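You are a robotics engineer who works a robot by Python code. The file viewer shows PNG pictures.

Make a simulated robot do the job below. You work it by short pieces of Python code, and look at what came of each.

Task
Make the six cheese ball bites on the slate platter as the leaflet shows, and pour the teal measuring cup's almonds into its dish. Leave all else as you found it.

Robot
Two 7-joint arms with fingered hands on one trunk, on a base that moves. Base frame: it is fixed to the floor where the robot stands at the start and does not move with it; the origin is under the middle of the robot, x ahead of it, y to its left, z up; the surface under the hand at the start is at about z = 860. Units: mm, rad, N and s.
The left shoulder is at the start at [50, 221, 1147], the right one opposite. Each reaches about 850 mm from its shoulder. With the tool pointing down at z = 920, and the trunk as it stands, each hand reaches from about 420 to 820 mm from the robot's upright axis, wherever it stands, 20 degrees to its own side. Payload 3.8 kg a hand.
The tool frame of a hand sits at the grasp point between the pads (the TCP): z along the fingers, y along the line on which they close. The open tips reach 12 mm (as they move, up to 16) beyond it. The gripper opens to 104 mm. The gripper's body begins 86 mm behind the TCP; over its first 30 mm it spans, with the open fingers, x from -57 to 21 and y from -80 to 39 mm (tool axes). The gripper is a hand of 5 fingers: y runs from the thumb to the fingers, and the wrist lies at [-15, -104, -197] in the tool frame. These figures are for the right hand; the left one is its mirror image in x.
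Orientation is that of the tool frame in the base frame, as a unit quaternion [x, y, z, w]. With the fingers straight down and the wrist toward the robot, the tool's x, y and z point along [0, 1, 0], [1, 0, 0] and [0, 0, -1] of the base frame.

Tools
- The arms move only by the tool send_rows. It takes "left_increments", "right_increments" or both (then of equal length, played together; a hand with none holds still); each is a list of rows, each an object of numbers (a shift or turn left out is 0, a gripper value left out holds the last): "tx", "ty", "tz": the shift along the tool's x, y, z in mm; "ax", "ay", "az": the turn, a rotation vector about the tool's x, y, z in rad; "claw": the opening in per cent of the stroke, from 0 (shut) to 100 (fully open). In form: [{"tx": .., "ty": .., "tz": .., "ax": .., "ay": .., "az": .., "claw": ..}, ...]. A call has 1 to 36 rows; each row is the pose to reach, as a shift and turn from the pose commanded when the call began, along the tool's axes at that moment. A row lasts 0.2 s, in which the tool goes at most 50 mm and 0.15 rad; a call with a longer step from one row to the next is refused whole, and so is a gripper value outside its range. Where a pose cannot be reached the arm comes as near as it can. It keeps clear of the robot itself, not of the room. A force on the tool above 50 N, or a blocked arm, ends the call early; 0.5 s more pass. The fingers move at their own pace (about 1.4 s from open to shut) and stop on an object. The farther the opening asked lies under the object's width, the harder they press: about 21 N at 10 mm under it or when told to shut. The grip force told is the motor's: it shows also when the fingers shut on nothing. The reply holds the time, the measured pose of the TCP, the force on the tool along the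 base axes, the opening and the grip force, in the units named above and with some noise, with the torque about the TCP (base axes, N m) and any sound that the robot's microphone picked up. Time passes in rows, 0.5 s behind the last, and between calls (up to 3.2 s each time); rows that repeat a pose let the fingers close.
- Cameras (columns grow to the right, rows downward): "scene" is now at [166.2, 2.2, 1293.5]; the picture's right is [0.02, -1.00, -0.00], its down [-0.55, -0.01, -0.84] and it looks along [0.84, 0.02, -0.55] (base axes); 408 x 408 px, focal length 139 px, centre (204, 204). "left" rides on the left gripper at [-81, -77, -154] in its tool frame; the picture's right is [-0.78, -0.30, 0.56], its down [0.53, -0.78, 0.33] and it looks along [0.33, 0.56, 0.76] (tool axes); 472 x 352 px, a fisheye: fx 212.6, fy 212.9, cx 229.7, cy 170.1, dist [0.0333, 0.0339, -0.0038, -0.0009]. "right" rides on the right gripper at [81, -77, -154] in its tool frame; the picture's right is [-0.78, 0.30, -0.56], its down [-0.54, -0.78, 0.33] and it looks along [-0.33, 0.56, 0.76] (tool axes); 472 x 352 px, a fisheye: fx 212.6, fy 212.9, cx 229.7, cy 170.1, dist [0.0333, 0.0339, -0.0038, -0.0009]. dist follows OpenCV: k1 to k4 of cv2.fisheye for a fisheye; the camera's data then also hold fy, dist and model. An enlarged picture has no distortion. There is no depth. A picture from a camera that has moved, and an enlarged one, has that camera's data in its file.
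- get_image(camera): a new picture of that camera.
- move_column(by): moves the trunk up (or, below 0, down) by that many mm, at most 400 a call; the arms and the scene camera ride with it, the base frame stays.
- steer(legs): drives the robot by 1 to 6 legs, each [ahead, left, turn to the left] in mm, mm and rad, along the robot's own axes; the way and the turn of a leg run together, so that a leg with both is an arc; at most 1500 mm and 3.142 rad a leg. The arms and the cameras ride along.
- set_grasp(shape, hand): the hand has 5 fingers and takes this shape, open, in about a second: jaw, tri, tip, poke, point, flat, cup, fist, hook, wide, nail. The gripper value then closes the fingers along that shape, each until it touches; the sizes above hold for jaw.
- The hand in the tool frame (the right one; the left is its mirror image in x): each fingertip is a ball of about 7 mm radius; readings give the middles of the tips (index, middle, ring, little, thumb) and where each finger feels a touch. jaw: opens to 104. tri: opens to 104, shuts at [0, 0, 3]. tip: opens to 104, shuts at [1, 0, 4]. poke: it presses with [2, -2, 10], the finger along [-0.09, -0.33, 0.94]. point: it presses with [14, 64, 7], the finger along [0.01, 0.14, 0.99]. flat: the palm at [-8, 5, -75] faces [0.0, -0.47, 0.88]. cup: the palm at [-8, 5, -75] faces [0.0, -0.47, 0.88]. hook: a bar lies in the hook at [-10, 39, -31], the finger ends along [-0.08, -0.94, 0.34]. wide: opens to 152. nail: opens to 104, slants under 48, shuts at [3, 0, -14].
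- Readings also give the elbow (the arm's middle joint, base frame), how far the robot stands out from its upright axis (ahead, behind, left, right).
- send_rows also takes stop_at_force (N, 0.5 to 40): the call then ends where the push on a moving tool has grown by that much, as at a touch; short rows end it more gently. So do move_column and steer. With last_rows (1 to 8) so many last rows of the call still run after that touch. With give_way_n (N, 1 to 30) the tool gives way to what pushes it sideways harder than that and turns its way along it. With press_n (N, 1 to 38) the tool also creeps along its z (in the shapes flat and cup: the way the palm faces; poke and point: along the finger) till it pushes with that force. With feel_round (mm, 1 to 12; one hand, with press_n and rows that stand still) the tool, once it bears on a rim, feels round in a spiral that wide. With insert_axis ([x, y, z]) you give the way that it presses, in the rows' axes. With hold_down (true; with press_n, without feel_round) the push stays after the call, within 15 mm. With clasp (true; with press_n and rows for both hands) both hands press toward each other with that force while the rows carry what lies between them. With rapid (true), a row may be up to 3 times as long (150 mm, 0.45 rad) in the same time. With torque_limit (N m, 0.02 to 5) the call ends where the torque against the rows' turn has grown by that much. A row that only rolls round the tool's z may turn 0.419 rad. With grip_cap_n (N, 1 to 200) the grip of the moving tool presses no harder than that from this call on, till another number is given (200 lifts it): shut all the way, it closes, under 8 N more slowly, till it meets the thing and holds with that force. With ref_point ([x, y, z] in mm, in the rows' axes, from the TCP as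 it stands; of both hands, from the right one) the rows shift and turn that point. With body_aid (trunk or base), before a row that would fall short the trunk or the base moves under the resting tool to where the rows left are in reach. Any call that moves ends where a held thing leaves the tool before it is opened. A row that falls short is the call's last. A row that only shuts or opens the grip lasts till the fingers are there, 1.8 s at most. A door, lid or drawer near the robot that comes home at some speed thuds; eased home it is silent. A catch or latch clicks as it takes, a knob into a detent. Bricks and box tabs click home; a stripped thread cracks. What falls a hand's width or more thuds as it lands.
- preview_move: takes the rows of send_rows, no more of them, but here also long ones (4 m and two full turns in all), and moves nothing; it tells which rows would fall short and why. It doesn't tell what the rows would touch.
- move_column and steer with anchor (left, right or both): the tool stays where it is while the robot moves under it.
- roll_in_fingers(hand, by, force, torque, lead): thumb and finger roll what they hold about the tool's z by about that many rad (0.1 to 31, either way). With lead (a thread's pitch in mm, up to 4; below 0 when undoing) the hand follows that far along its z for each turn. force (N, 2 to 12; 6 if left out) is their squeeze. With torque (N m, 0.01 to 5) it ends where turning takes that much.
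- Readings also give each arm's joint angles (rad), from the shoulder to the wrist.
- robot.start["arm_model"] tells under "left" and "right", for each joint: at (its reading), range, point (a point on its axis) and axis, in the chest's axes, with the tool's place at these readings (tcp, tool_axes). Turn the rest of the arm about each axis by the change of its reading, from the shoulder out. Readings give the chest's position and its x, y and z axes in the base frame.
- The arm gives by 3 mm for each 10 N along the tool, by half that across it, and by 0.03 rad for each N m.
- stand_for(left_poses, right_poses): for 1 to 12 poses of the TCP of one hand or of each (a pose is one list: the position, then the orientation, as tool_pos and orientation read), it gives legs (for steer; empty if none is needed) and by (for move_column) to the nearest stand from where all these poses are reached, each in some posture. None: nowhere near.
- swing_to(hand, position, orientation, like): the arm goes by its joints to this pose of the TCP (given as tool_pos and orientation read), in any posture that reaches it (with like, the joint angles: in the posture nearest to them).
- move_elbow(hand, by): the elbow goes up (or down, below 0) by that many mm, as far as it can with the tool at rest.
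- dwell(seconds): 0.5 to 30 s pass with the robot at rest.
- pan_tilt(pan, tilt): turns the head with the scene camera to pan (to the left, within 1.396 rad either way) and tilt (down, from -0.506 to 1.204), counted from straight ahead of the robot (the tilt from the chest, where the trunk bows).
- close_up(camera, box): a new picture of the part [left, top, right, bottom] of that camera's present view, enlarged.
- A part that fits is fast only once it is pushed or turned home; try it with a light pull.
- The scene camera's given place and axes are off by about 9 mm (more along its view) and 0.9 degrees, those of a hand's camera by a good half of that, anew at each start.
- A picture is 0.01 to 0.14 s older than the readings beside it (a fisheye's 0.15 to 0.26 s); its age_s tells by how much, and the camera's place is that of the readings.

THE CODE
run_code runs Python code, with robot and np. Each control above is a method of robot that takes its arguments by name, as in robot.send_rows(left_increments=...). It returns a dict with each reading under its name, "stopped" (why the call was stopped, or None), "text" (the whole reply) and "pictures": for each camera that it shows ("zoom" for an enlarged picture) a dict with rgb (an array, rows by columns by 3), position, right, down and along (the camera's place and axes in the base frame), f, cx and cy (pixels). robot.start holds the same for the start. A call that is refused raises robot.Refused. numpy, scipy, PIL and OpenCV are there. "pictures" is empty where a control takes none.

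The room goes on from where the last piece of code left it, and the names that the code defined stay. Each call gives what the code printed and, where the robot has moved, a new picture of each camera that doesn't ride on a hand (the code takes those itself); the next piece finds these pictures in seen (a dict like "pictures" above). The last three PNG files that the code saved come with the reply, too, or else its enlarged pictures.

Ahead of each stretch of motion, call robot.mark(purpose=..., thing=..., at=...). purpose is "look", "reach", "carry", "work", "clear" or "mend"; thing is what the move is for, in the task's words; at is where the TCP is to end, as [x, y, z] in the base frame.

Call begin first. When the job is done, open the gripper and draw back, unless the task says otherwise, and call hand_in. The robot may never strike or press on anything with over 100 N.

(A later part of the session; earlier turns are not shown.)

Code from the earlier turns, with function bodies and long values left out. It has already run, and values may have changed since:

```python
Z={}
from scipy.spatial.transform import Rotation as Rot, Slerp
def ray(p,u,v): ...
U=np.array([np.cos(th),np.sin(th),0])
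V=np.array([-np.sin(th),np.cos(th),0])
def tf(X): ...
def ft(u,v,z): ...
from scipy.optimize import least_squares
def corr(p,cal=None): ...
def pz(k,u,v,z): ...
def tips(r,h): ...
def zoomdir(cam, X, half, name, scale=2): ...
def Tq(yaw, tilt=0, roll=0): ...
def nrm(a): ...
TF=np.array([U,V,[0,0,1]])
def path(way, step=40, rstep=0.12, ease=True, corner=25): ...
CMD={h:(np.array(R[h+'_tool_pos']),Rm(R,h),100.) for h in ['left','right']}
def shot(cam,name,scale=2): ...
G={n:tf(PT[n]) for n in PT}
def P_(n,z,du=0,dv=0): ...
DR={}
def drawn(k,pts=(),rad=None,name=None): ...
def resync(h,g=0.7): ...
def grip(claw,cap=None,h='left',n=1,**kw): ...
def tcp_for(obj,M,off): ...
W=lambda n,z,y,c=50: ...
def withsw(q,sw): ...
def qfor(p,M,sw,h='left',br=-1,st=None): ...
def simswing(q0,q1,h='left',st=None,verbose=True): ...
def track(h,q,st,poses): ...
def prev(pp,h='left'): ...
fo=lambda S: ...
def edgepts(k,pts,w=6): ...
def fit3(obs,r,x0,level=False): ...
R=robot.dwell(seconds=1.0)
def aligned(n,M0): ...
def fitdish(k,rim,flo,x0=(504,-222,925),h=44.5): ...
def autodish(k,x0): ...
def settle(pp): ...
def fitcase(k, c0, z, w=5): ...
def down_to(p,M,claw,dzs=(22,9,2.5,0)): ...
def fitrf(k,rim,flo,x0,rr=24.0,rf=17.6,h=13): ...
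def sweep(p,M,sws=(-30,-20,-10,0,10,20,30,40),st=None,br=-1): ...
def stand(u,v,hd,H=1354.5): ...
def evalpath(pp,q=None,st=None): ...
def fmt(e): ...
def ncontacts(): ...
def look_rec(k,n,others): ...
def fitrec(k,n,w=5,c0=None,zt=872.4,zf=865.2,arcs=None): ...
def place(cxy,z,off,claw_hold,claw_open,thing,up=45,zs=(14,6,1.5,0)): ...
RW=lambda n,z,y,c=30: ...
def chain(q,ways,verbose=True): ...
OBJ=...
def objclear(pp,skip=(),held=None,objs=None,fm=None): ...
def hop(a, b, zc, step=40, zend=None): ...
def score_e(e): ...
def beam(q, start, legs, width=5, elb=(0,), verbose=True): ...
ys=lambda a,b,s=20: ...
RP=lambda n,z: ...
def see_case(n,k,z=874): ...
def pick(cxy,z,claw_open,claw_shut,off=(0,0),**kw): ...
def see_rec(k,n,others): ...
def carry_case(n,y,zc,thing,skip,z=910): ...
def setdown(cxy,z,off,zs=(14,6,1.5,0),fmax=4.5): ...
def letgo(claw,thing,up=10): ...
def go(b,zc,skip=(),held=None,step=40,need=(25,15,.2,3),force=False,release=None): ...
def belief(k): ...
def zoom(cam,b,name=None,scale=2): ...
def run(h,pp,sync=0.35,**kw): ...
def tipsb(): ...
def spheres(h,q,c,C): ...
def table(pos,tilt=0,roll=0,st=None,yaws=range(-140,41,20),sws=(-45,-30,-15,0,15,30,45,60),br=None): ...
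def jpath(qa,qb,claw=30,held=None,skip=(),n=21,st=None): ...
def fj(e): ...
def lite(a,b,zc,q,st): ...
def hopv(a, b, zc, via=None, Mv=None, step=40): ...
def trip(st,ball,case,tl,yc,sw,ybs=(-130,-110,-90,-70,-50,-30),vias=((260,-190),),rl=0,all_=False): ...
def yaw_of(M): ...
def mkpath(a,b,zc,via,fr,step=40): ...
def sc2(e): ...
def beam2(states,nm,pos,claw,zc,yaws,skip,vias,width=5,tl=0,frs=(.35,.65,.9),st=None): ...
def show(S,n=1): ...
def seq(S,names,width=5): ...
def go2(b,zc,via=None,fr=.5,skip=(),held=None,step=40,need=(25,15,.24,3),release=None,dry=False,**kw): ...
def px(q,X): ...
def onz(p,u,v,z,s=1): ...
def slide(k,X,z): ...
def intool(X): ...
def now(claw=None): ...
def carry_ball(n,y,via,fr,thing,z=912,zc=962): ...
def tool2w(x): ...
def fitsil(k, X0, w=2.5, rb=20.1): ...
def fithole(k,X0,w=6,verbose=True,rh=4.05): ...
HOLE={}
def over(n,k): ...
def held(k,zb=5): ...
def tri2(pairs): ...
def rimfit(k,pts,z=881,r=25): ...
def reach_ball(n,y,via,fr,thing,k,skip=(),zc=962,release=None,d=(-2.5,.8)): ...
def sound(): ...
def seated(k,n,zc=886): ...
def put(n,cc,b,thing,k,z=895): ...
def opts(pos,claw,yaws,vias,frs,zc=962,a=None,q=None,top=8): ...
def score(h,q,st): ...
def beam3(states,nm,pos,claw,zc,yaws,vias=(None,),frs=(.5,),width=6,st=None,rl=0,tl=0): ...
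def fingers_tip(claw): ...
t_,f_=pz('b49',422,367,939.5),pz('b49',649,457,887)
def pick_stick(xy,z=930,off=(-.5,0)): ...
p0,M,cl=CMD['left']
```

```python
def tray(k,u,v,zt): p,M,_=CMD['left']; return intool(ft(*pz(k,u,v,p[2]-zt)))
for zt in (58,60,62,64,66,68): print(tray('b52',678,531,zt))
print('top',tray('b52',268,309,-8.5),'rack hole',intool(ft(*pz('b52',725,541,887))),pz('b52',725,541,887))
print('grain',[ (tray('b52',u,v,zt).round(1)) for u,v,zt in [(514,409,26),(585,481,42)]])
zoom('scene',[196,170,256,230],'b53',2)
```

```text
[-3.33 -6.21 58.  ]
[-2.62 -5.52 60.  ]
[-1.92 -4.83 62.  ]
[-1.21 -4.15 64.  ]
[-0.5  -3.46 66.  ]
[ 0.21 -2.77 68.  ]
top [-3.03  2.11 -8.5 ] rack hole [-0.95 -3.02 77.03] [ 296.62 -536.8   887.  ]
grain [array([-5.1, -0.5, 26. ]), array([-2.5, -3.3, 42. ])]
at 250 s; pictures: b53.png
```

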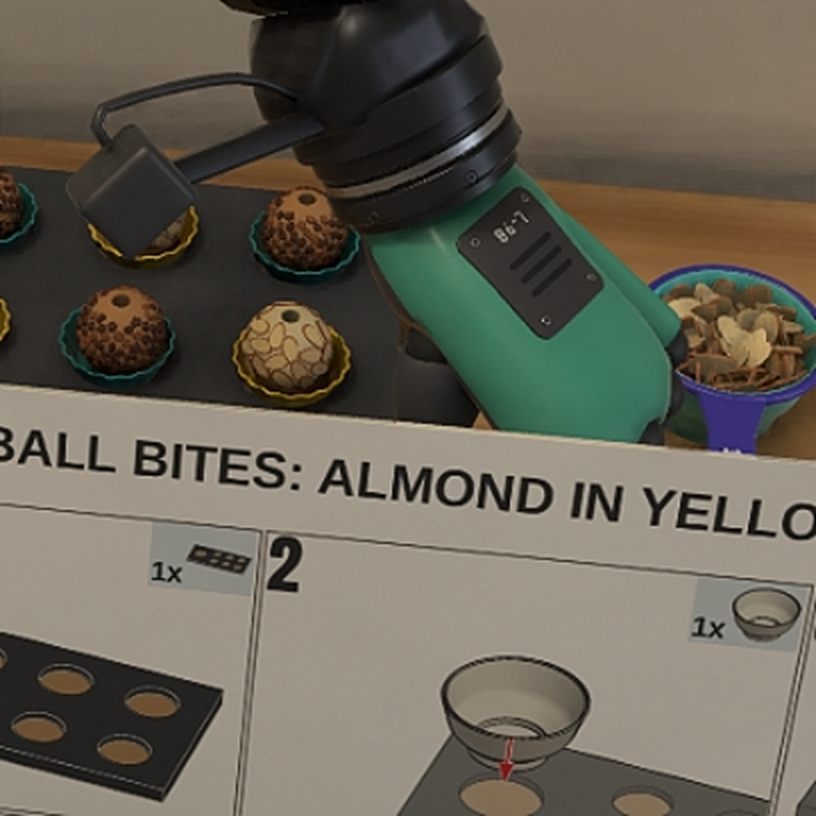

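```python
def Mst(yaw,d):
    # hand orientation that makes the tool direction d point straight down
    d=nrm(np.array(d,float)); ax=np.cross(d,[0,0,1.]); s=np.linalg.norm(ax)
    return Tq(yaw)@Rot.from_rotvec(ax/max(s,1e-9)*np.arcsin(s)).as_matrix()
top=np.array([-3,2.1,-8.5]); end=np.array([-1.2,-4.15,64]); d=nrm(end-top); tip=end+2.5*d
print(Mst(-45,d)@d)
HS_=lambda tip:np.array([[*(tip*t),3.2] for t in (.3,.55,.8,.96)])
def carry_stick(n,y,tip,d,zh=911,dry=False,zc=None):
    M=Mst(y,d); b=(tcp_for(ft(*HOLE[n][0][:2],zh),M,tip),M,0); a=CMD['left']; zc=b[0][2]+8
    f=lambda t,z:(np.array([*(a[0]+(b[0]-a[0])*t)[:2],z]),Slerp([0,1],Rot.from_matrix([a[1],M]))(min(1,t*1.04)).as_matrix(),0)
    pp=settle(path([a,f(.2,zc),f(.88,zc),b],step=40,rstep=.135,corner=14)); e=evalpath(pp); oc_=objclear(pp[1:],['B'+n],HS_(tip)); print('plan',fmt(e),oc_)
    if dry or e['leaf']<15 or e['wall']<25 or e['jm']<.25 or oc_[0]<4: print('NOT RUN'); return False
    robot.mark(purpose='carry',thing='pretzel stick',at=(b[0]-[0,0,32]).tolist()); run('left',pp); return not R['stopped']
OBJ.pop('s6',None)
for y in (-55,-48,-40): carry_stick('b3',y,tip,d,dry=True)
```

```text
[-0. -0. -1.]
plan leaf 39 wall 35 jm 0.81 dq 0.13 sw -8 n 12 j4 0.85 q [0.91, 0.96, -1.03, 0.85, 1.83, -0.72, -0.76] (np.float64(13.6), 'Bf3', 6, 17)
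NOT RUN
plan leaf 38 wall 36 jm 0.93 dq 0.11 sw -5 n 13 j4 0.96 q [0.9, 1.01, -1.08, 0.96, 1.7, -0.62, -0.49] (np.float64(13.4), 'Bf3', 6, 17)
NOT RUN
plan leaf 36 wall 38 jm 0.95 dq 0.15 sw -2 n 14 j4 1.06 q [0.9, 1.05, -1.13, 1.06, 1.49, -0.56, -0.14] (np.float64(13.4), 'Bf3', 7, 17)
NOT RUN
at 250 s; pictures: none, as the robot has not moved
```

```python
if carry_stick('b3',-48,tip,d):
    zoomdir('left',tool2w([0,0,40]),42,'b54'); zoomdir('left',tool2w(tip+[0,0,3]),20,'b55'); zoomdir('scene',tool2w(tip),14,'b56')
```

```text
plan leaf 38 wall 36 jm 0.93 dq 0.11 sw -5 n 13 j4 0.96 q [0.9, 1.01, -1.08, 0.96, 1.7, -0.62, -0.49] (np.float64(13.4), 'Bf3', 6, 17)
t=252.8 stop=None tcp [ 549.9  -459.38  977.9 ] err [1.29 0.48 0.33] rot [-4.12 -0.52 -2.01] yaw -48.0 F [-0.3, 0.7, -0.6] w 0.1 g 5.1 sw -6 clr [98.02 33.81] q [0.9, 1.0, -1.05, 0.94, 1.7, -0.64, -0.51] H 1356.9
    left_touch : [[-1.9, 3.1, 4.5], None, None, None, [-2.3, -3.0, 3.7]]
at 253 s; pictures: scene, b54.png, b55.png, b56.png
```

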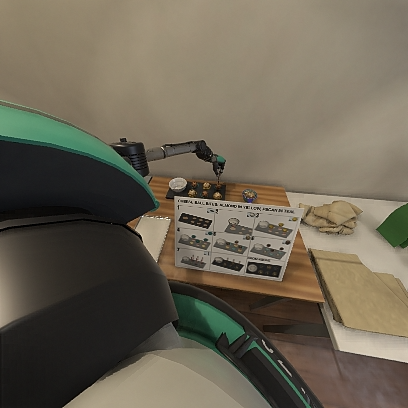

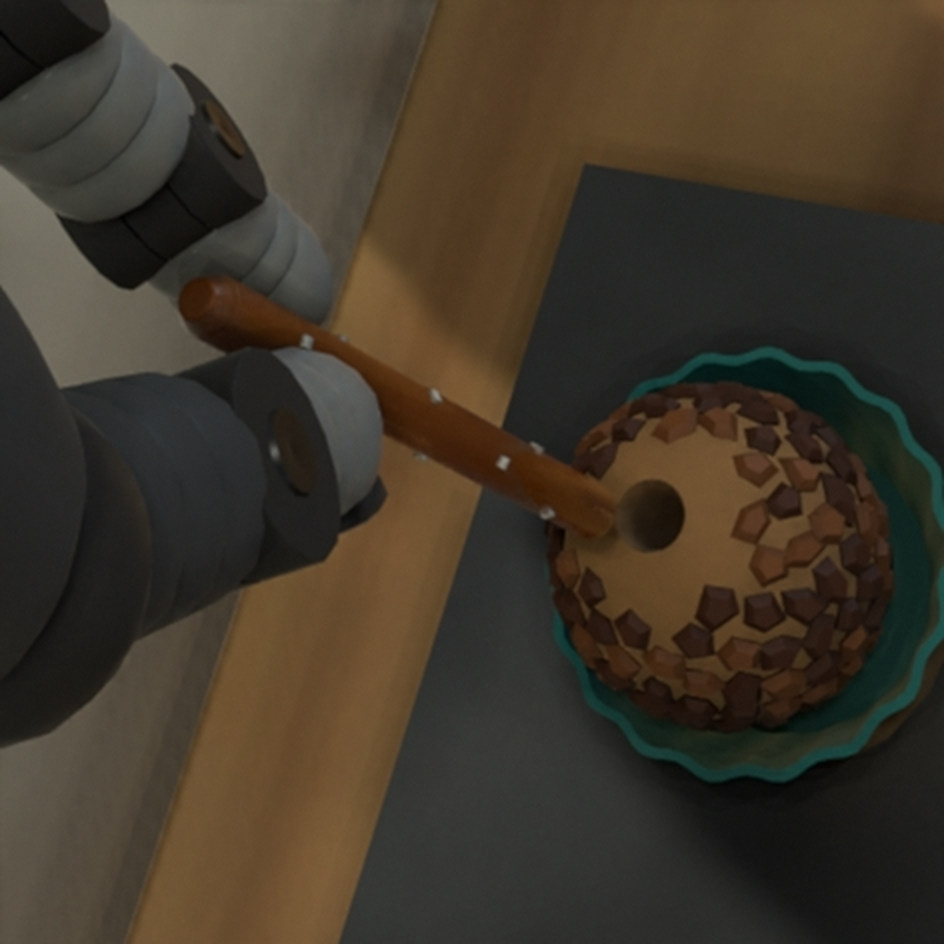

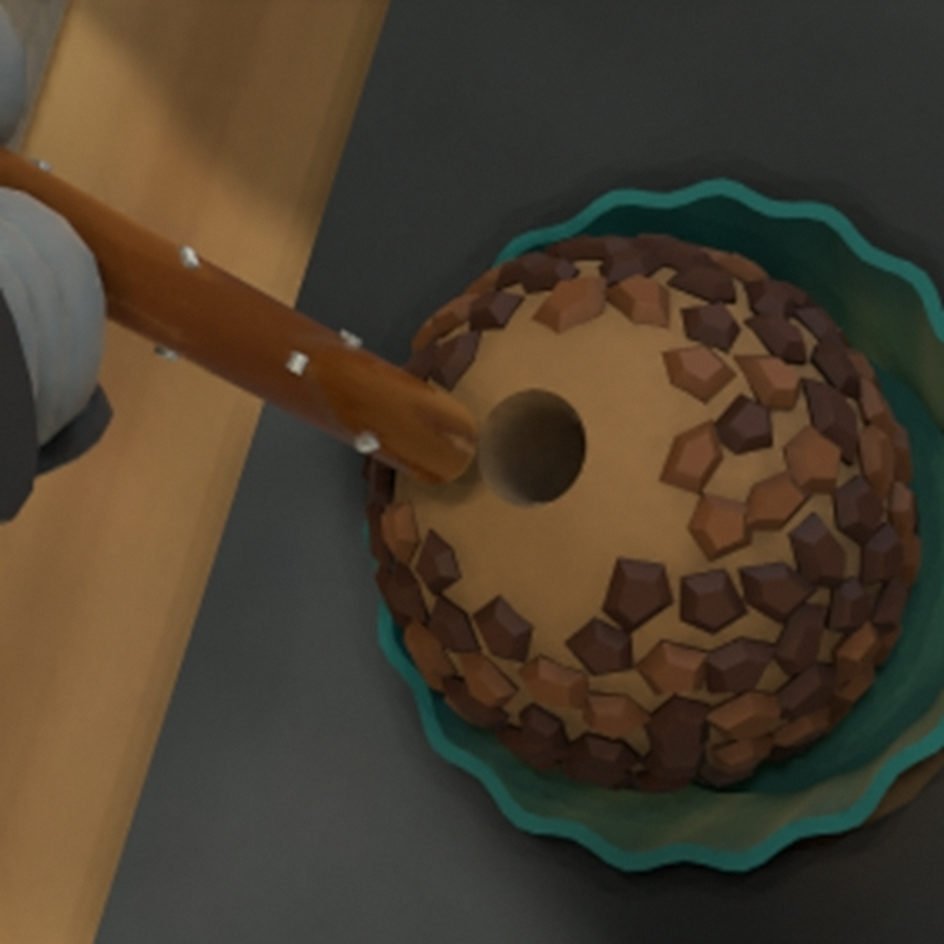

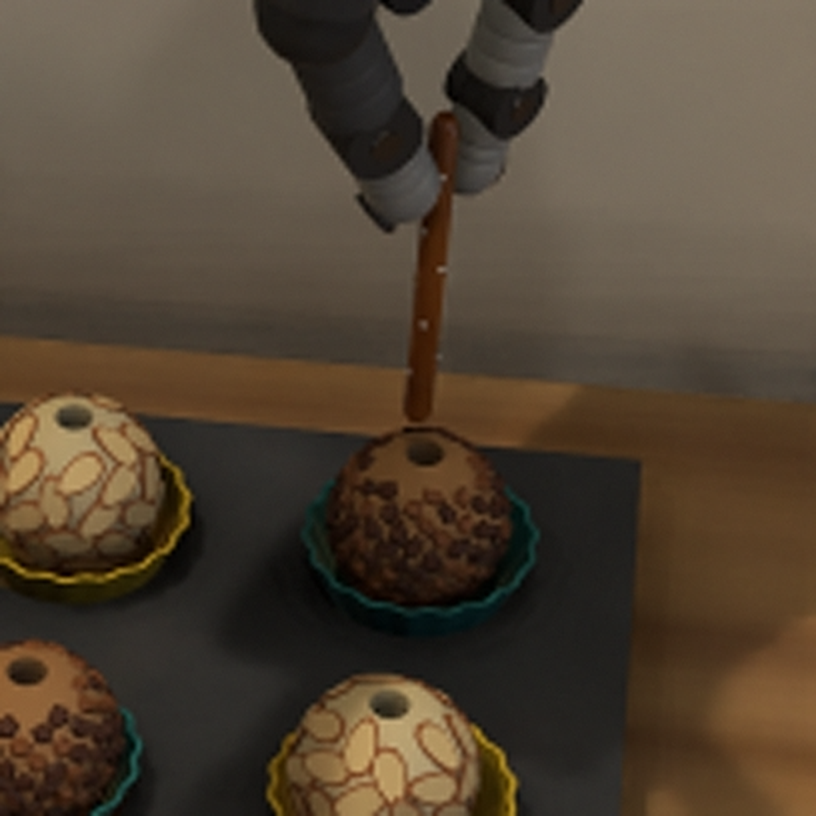

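```python
def rel(H,obs):
    # obs: (picture, pixel of the reference, pixel of the point, weight); H: reference point in the world
    def f(x):
        o=[]
        for k,a,b_,w in obs:
            q=corr(Z[k]); o0,d0=ray(q,a[0]/2,a[1]/2); Hk=o0+d0*np.linalg.norm(H-o0); o1,d1=ray(q,b_[0]/2,b_[1]/2); X=Hk+x-o1; o+=list(w*(X-d1*(X@d1)))
        return o
    s=least_squares(f,[0,0,8.]); return TF@s.x,np.linalg.norm(s.fun)
k='b55'; DR[k]=[]; H=fithole(k,ft(*pz(k,531,446,904.2)),w=1.5)
print('end in tool (z 64)',intool(ft(*pz(k,436,440,tool2w(end)[2]))),'one view offset',pz(k,436,440,tool2w(end)[2])-tf(H))
e_,r_=rel(H,[('b55',(531,446),(436,440),1),('b56',(424,454),(418,412),.6)]); print('two views',e_,r_)
t_,r_=rel(H,[('b54',(651,515),(201,303),1),('b56',(424,454),(445,118),.6)]); print('top',t_,r_,'lean',np.degrees((t_-e_)[:2]/72))
```

```text
b55: hole [ 545.1 -465.2  904.2] score 0.14
end in tool (z 64) [-1.79 -4.35 64.  ] one view offset [2.18 2.27 9.42]
two views [1.99 2.34 9.34] 0.15933743437061532
top [ 1.86  2.69 82.99] 0.2564351729786115 lean [-0.11  0.28]
at 253 s; pictures: none, as the robot has not moved
```

```python
p0,M,cl=CMD['left']; s=-e_[0]*U-e_[1]*V
robot.mark(purpose='work',thing='pretzel stick',at=(p0+s-[0,0,32]).tolist())
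run('left',[(p0+s*.9-[0,0,2],M,0),(p0+s-[0,0,5],M,0),(p0+s-[0,0,8],M,0),(p0+s-[0,0,10],M,0)],sync=0)
zoomdir('left',H,20,'b57'); zoomdir('scene',H,14,'b58')
```

```text
t=253.8 stop=None tcp [ 546.49 -461.28  967.1 ] err [-0.58  0.74 -0.59] rot [-3.11 -0.39 -1.52] yaw -48.0 F [-0.8, -0.7, -0.4] w 0.1 g 5.2 sw -6 clr [92.46 36.62] q [0.88, 0.99, -1.05, 0.93, 1.7, -0.62, -0.52] H 1356.9
    left_touch : [[-2.0, 3.3, 4.3], None, None, None, [-1.6, -2.1, 3.7]]
at 254 s; pictures: scene, b57.png, b58.png
```

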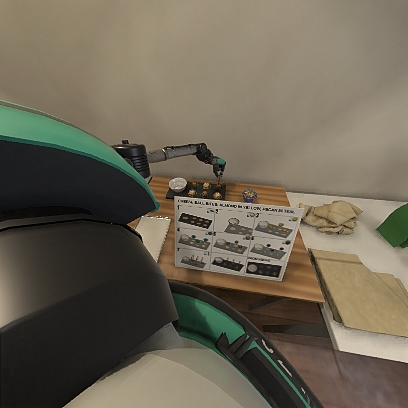

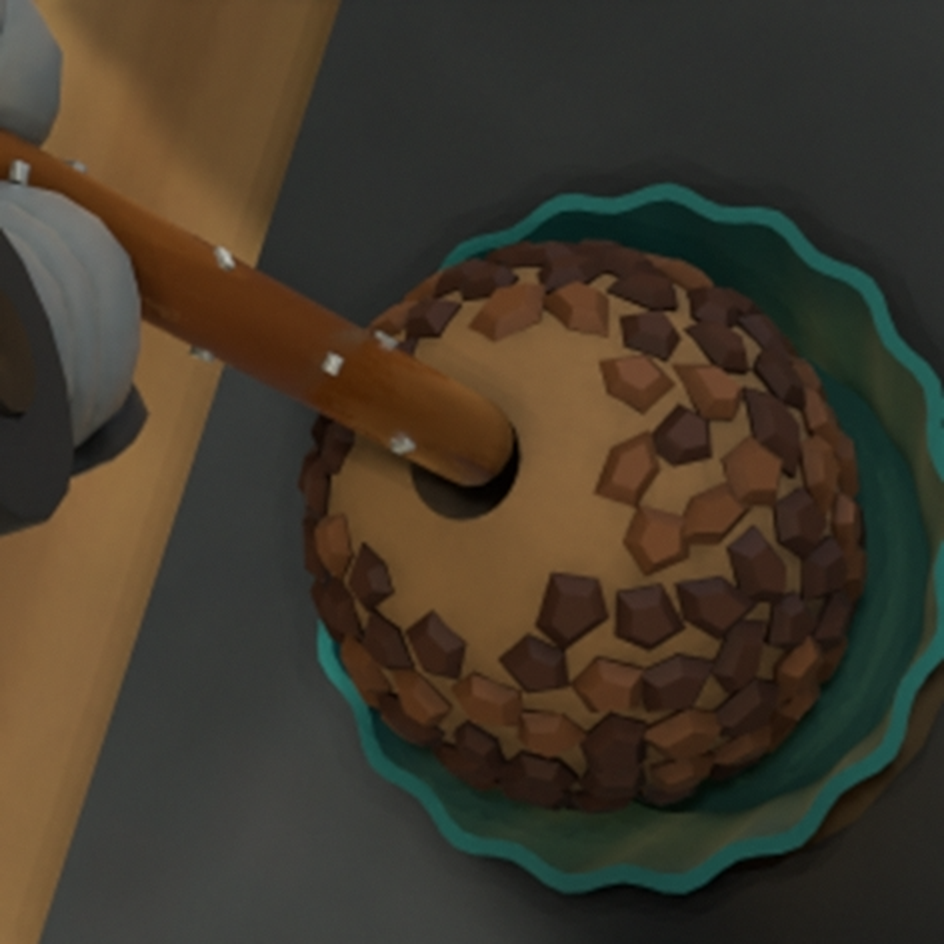

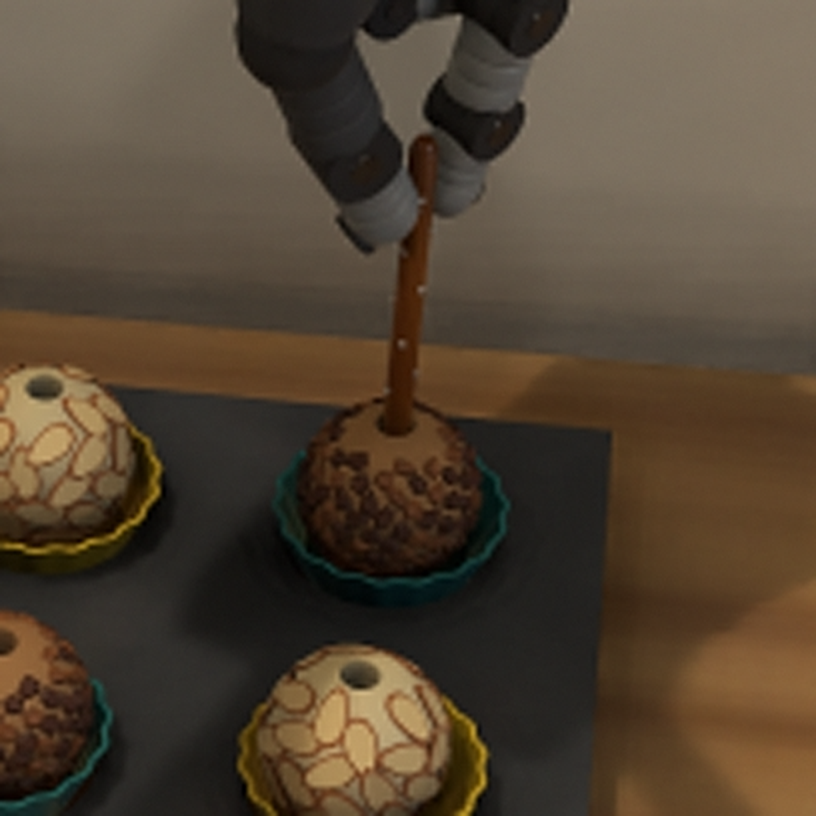

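```python
p0,M,cl=CMD['left']; s=1.1*V+.2*U; z0=p0[2]
run('left',[(p0+s-[0,0,d_],M,0) for d_ in (3,7,11,13.5,16,18.5,21,23.5,26,28.5,31)],sync=0,stop_at_force=2.5)
print('went down',z0-R['left_tool_pos'][2])
zoomdir('left',H+[0,0,25],42,'b59'); zoomdir('scene',H+[0,0,15],14,'b60')
```

```text
t=255.9 stop=stopped in row 8 (left hand): the force on the tool changed by as much as was asked; the commanded pose now lies on the row's line, as far along as the tool got tcp [ 547.67 -462.38  950.7 ] err [0. 0. 0.] rot [0. 0. 0.] yaw -48.0 F [-0.1, -0.4, 2.1] w 0.1 g 4.9 sw -7 clr [80.69 35.36] q [0.86, 0.95, -1.03, 0.87, 1.73, -0.61, -0.58] H 1356.9
    left_touch : [[-2.3, 3.6, 3.8], None, None, None, [-2.0, -2.8, 3.9]]
    heard : snap
   > heard: snap
   > stopped in row 8 (left hand): the force on the tool changed by as much as was asked; the commanded pose now lies on the row's line, as far along as the tool got
went down 16.9859294045624
at 256 s; pictures: scene, b59.png, b60.png
```

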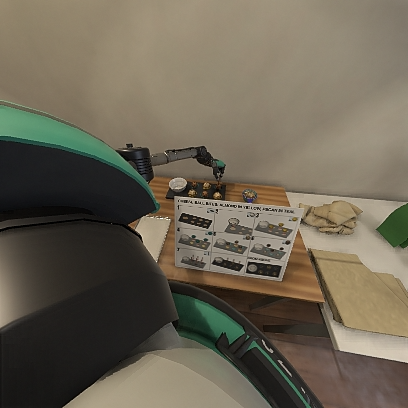

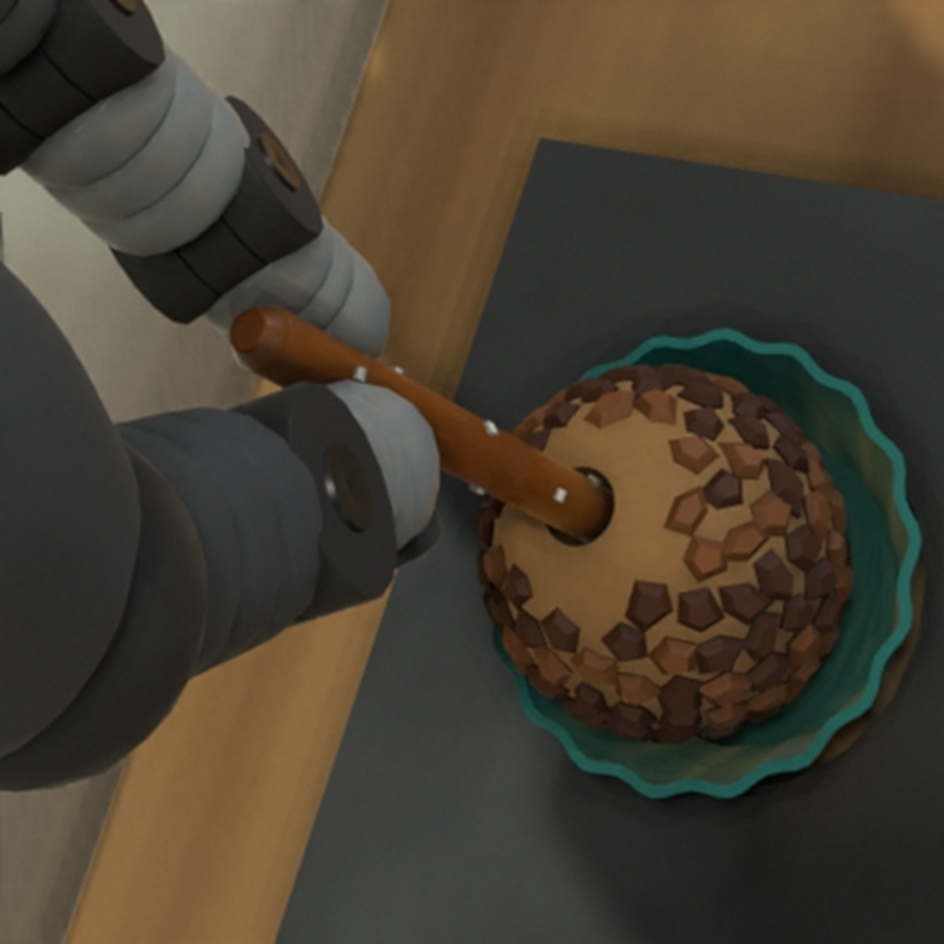

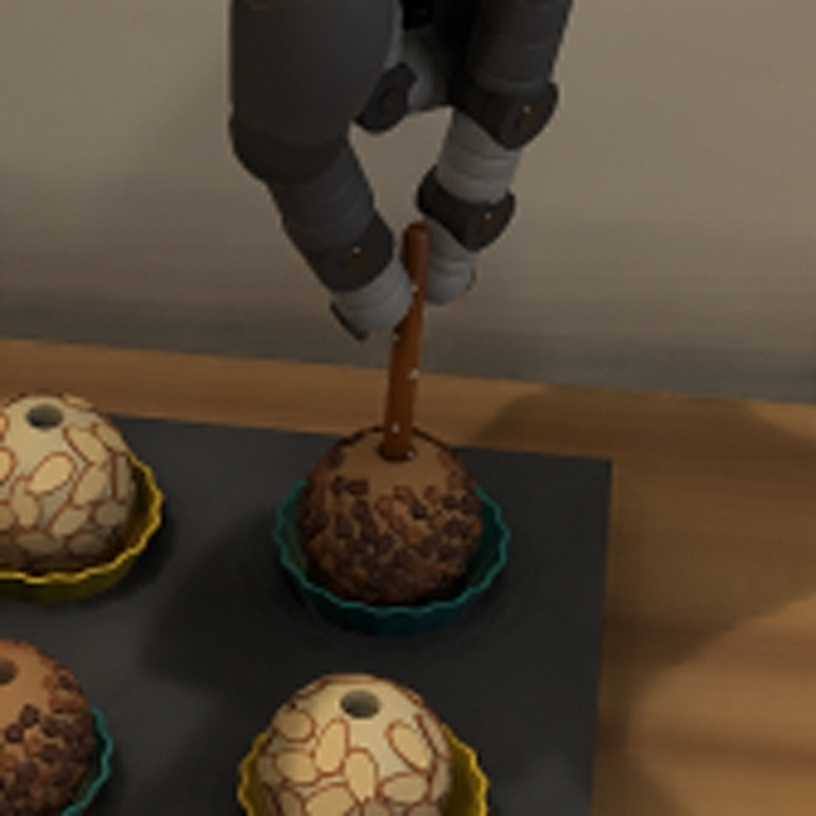

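```python
p0,M,cl=CMD['left']
run('left',[(p0+[0,0,2.5],M,0),(p0+[0,0,4.5],M,0)],sync=0)
zoomdir('left',H+[0,0,25],42,'b61'); zoomdir('scene',H+[0,0,15],14,'b62')
```

```text
t=256.5 stop=None tcp [ 546.22 -461.71  955.5 ] err [-1.46  0.67  0.3 ] rot [0. 0. 0.] yaw -48.0 F [0.4, 0.7, -0.5] w 0.1 g 4.7 sw -7 clr [83.91 36.06] q [0.86, 0.96, -1.03, 0.89, 1.72, -0.61, -0.56] H 1356.9
    left_touch : [[-2.6, 3.3, 3.9], None, None, None, [-2.0, -2.8, 4.4]]
at 257 s; pictures: scene, b61.png, b62.png
```

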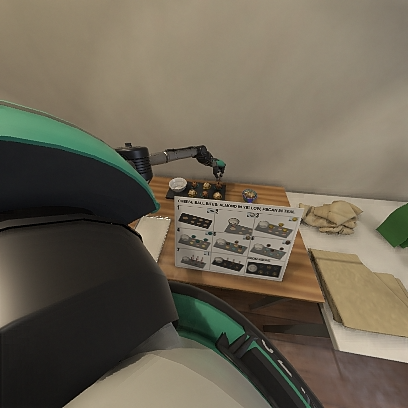

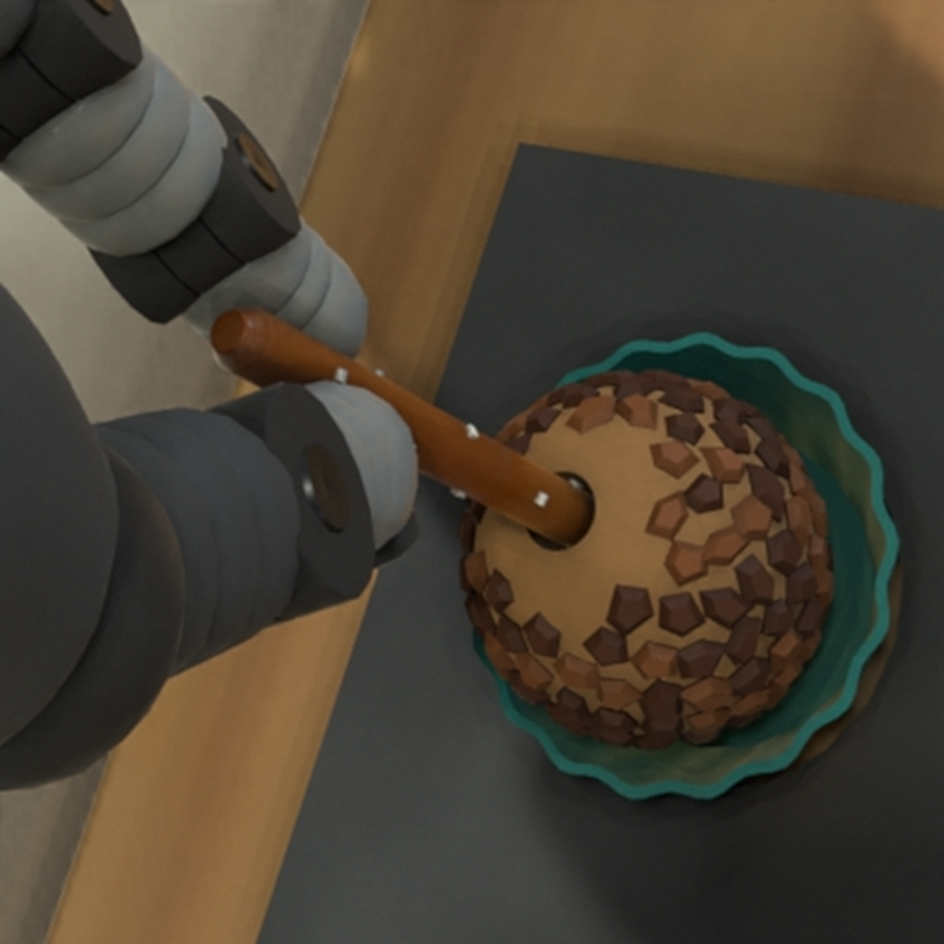

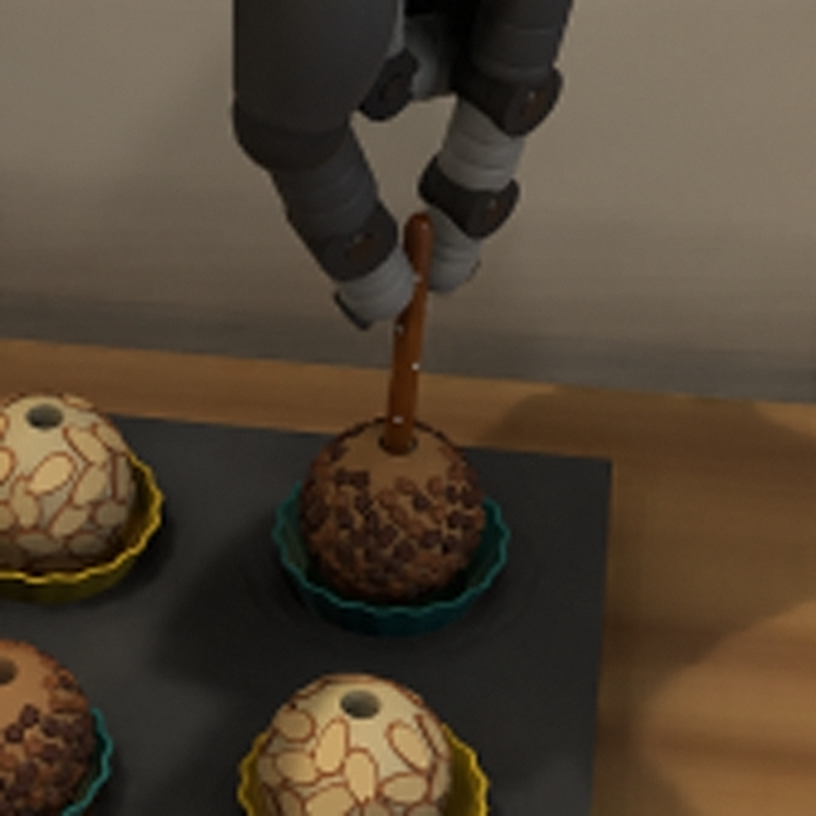

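```python
p1,M,cl=CMD['left']; pd=p1-[0,0,3.2]
robot.mark(purpose='clear',thing='pretzel stick',at=(pd+[0,0,28]).tolist())
run('left',[(pd,M,0),(pd,M,22),(pd+[0,0,8],M,22)],sync=0)
OBJ['Sb3']=(546,-464,3.5,960)
zoomdir('left',H+[0,0,25],42,'b63')
DS=np.array([-5.3,-1.8])
def reach_stick(n,k,y=-118,skip=(),zc=978):
    robot.mark(purpose='reach',thing='pretzel stick',at=P_(n,930,*DS).tolist()); a=CMD['left']; M=Mst(y,D0); b=(tcp_for(P_(n,952,*DS),M,[-1.5,0,4]),M,22); sl=Slerp([0,1],Rot.from_matrix([a[1],M]))
    f=lambda t,z,r:(np.array([*(a[0]+(b[0]-a[0])*t)[:2],z]),sl(r).as_matrix(),22)
    pp=settle(path([a,f(0,zc-4,0),f(.12,zc,.12),f(.88,zc-6,.94),b],step=42,rstep=.135,corner=12)); e=evalpath(pp); oc_=objclear(pp[2:],[n]); print('plan',fmt(e),oc_)
    if e['leaf']<15 or e['wall']<25 or e['jm']<.25 or oc_[0]<3: print('NOT RUN'); return False
    run('left',pp); zoomdir('left',P_(n,920,*DS),40,k); return True
D0=np.array([0.01,-.075,1])
```

```text
t=258.6 stop=None tcp [ 546.51 -461.5   959.9 ] err [-1.16  0.88 -0.1 ] rot [ 1.02 -1.61  1.79] yaw -47.9 F [-0.9, -0.6, 0.3] w 24.3 g 0.1 sw -7 clr [88.48 36.48] q [0.86, 0.97, -1.03, 0.92, 1.7, -0.62, -0.54] H 1356.9
at 259 s; pictures: scene, b63.png
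```

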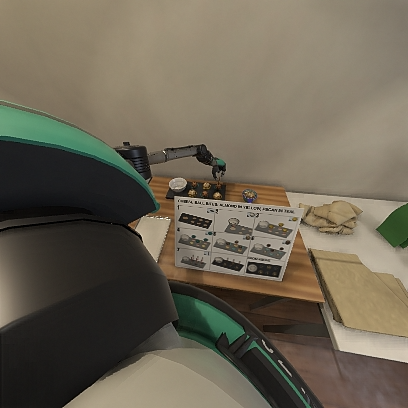

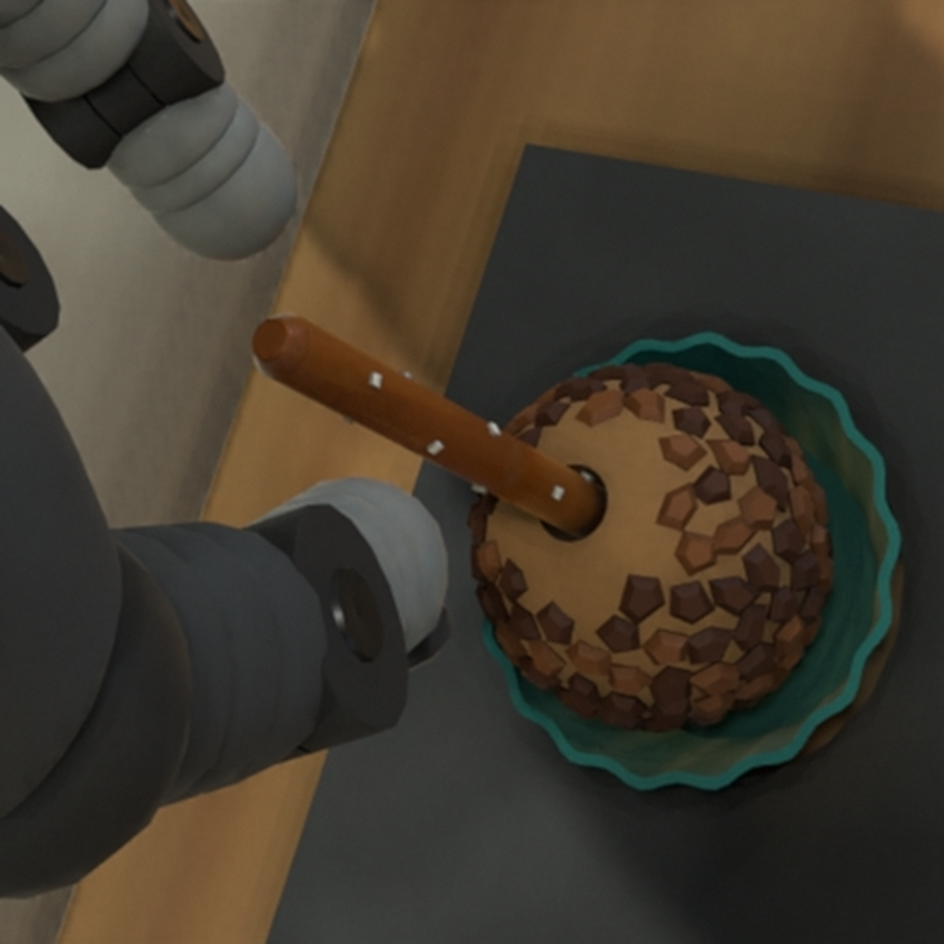

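```python
reach_stick('s5','b64',y=-121)
```

```text
plan leaf 32 wall 42 jm 0.85 dq 0.13 sw -3 n 13 j4 0.98 q [0.64, 1.14, -0.97, 1.5, 1.99, -1.08, -1.46] (np.float64(17.4), 's4', 10, 0)
t=261.6 stop=None tcp [ 301.47 -498.23  955.5 ] err [ 0.4   1.71 -0.47] rot [ 1.22 -4.72 -3.73] yaw -121.2 F [-0.3, 0.0, 1.1] w 24.3 g 0.0 sw -4 clr [ 32.68 228.49] q [0.63, 1.14, -0.96, 1.5, 1.99, -1.08, -1.46] H 1356.9
at 262 s; pictures: scene, b64.png
```

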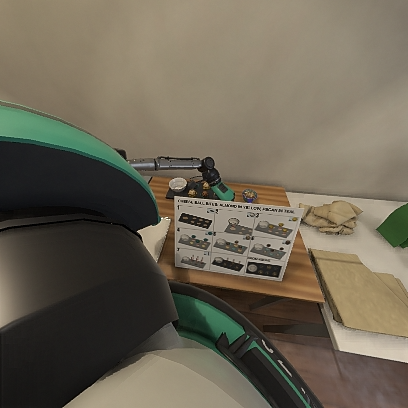

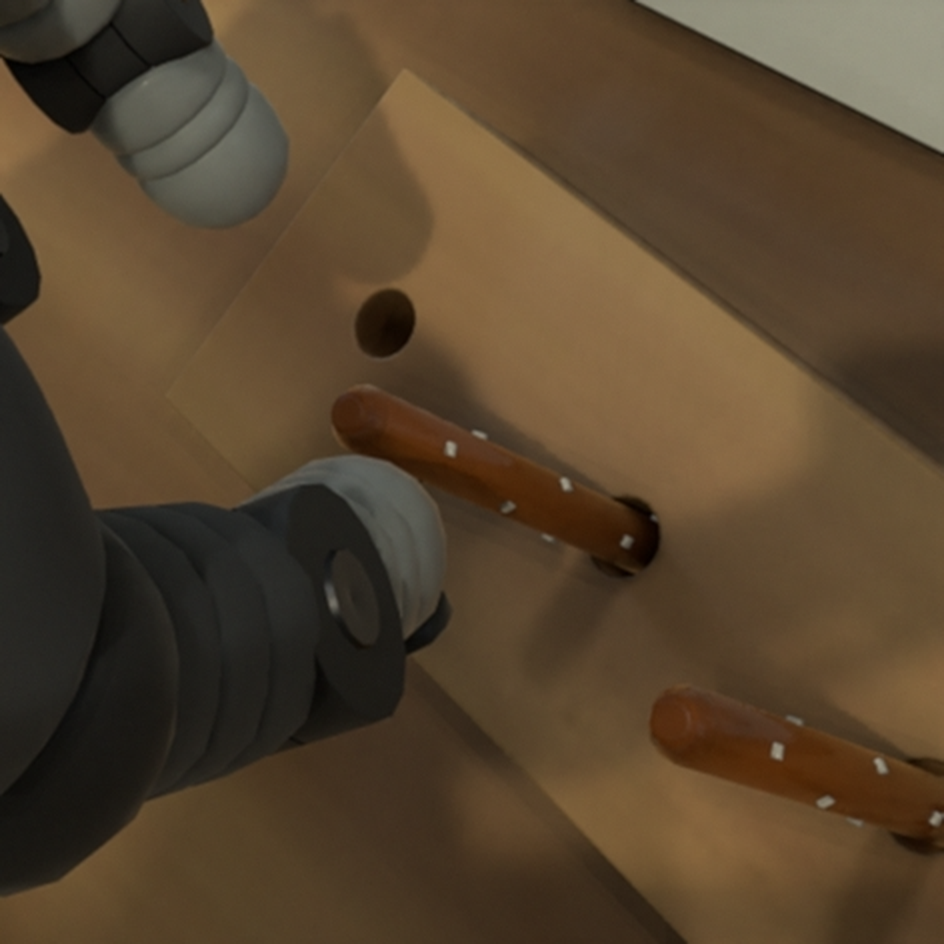

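```python
def take(k,tp,fp,k2):
    t_,f_=pz(k,*tp,939.3),pz(k,*fp,887); print('top',t_,'foot',f_); xy=t_[:2]*.7+f_[:2]*.3
    p0,M,cl=CMD['left']; pg=tcp_for(ft(xy[0],xy[1],926),M,[-1.5,0,4])
    run('left',[(pg+[0,0,d],M,cl) for d in (17,7,1.5,0)]+[(pg,M,0)]); print('   tips',R['left_fingertips'][0],R['left_fingertips'][4])
    zoomdir('left',tool2w([0,0,20]),40,k2); return ncontacts()>=2 and not R['stopped']
print(take('b64',(354,415),(624,536),'b65'))
```

```text
top [ 302.27 -498.52  939.3 ] foot [ 301.83 -498.91  887.  ]
t=264.3 stop=None tcp [ 304.04 -498.25  930.9 ] err [0.43 0.92 0.92] rot [ 0.92 -3.57 -2.82] yaw -121.2 F [-0.5, 0.0, -0.2] w 1.8 g 3.3 sw -4 clr [ 33.43 225.98] q [0.61, 1.09, -0.97, 1.42, 1.98, -1.08, -1.51] H 1356.9
    left_touch : [[-2.2, 3.6, 4.7], None, None, None, [-1.9, -2.1, 3.2]]
   tips [-0.5, 9.3, 4.7] [0.6, -6.9, 2.3]
True
at 264 s; pictures: scene, b65.png
```

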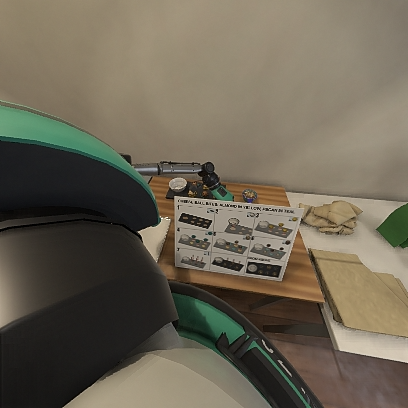

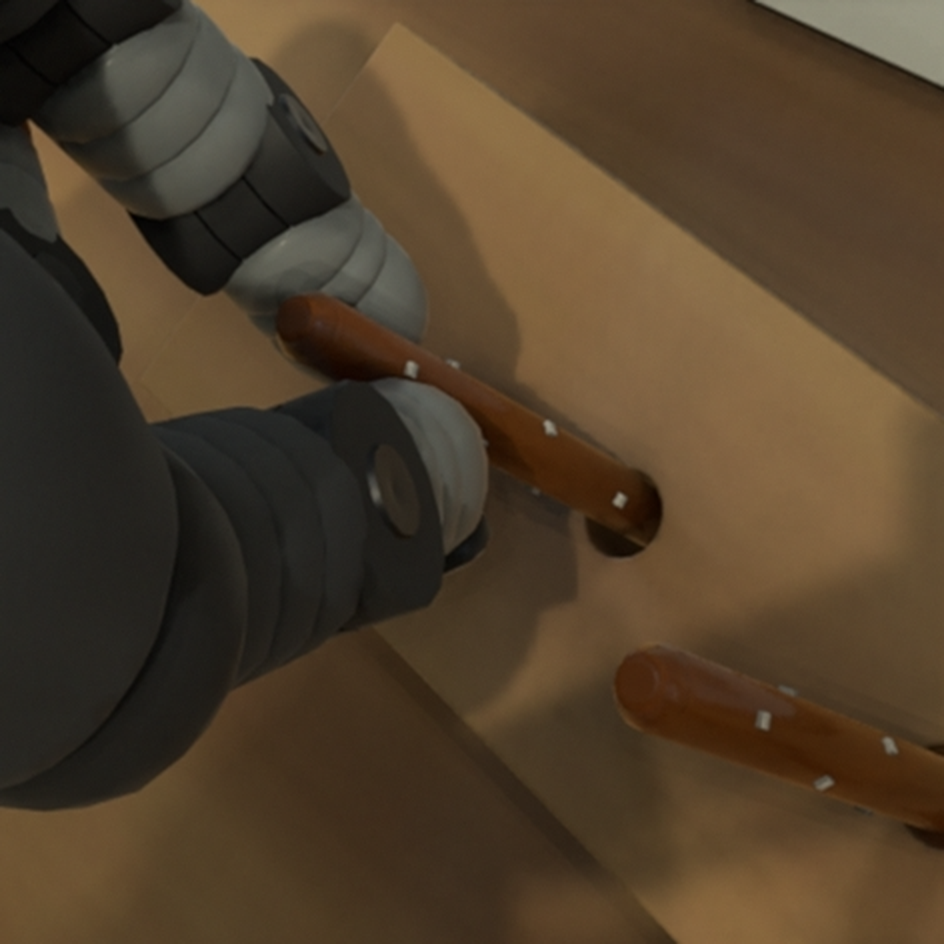

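```python
def carry_stick(n,y,tip,d,zh=911,dry=False,lift=(4,12,21,30)):
    M=Mst(y,d); b=(tcp_for(ft(*HOLE[n][0][:2],zh),M,tip),M,0); a0=CMD['left']; pre=[(a0[0]+[0,0,z],a0[1],0) for z in lift]; a=pre[-1]; zc=b[0][2]+7
    f=lambda t,z:(np.array([*(a[0]+(b[0]-a[0])*t)[:2],z]),Slerp([0,1],Rot.from_matrix([a[1],M]))(min(1,t*1.04)).as_matrix(),0)
    pp=pre+settle(path([a,f(.03,a[0][2]+8),f(.25,zc),f(.88,zc),b],step=40,rstep=.135,corner=10)); e=evalpath(pp); oc_=objclear(pp[len(pre):],['B'+n],HS_(tip)); print('plan',fmt(e),oc_)
    if dry or e['leaf']<15 or e['wall']<25 or e['jm']<.25 or oc_[0]<3: print('NOT RUN'); return False
    robot.mark(purpose='carry',thing='pretzel stick',at=(b[0]-[0,0,27]).tolist()); run('left',pp); return not R['stopped']
def look(k1,k2):
    zoomdir('left',tool2w([0,0,40]),36,k1); zoomdir('scene',tool2w([0,0,45]),12,k2)
print('top in tool',intool(ft(*pz('b65',298,319,938.8))),'low',intool(ft(*pz('b65',622,503,887))))
OBJ.pop('s5',None)
if carry_stick('f3',-65,tip+[0,.5,0],d): look('b66','b67')
```

```text
top in tool [-3.15  4.51 -8.16] low [-2.52 -1.45 43.33]
plan leaf 32 wall 113 jm 0.85 dq 0.12 sw -2 n 14 j4 1.26 q [0.7, 1.17, -0.95, 1.26, 1.85, -0.68, -0.74] (np.float64(29.5), 'cf3', 9, 17)
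t=267.6 stop=None tcp [ 472.48 -461.26  977.3 ] err [ 0.22 -0.39 -0.23] rot [ 4.14  2.49 -2.8 ] yaw -65.1 F [0.2, -0.4, 0.6] w 0.1 g 3.4 sw -2 clr [124.03 113.  ] q [0.7, 1.17, -0.94, 1.26, 1.84, -0.68, -0.74] H 1357.4
    left_touch : [[-2.9, 4.4, 3.9], None, None, None, [-2.8, -1.4, 3.8]]
at 268 s; pictures: scene, b66.png, b67.png
```

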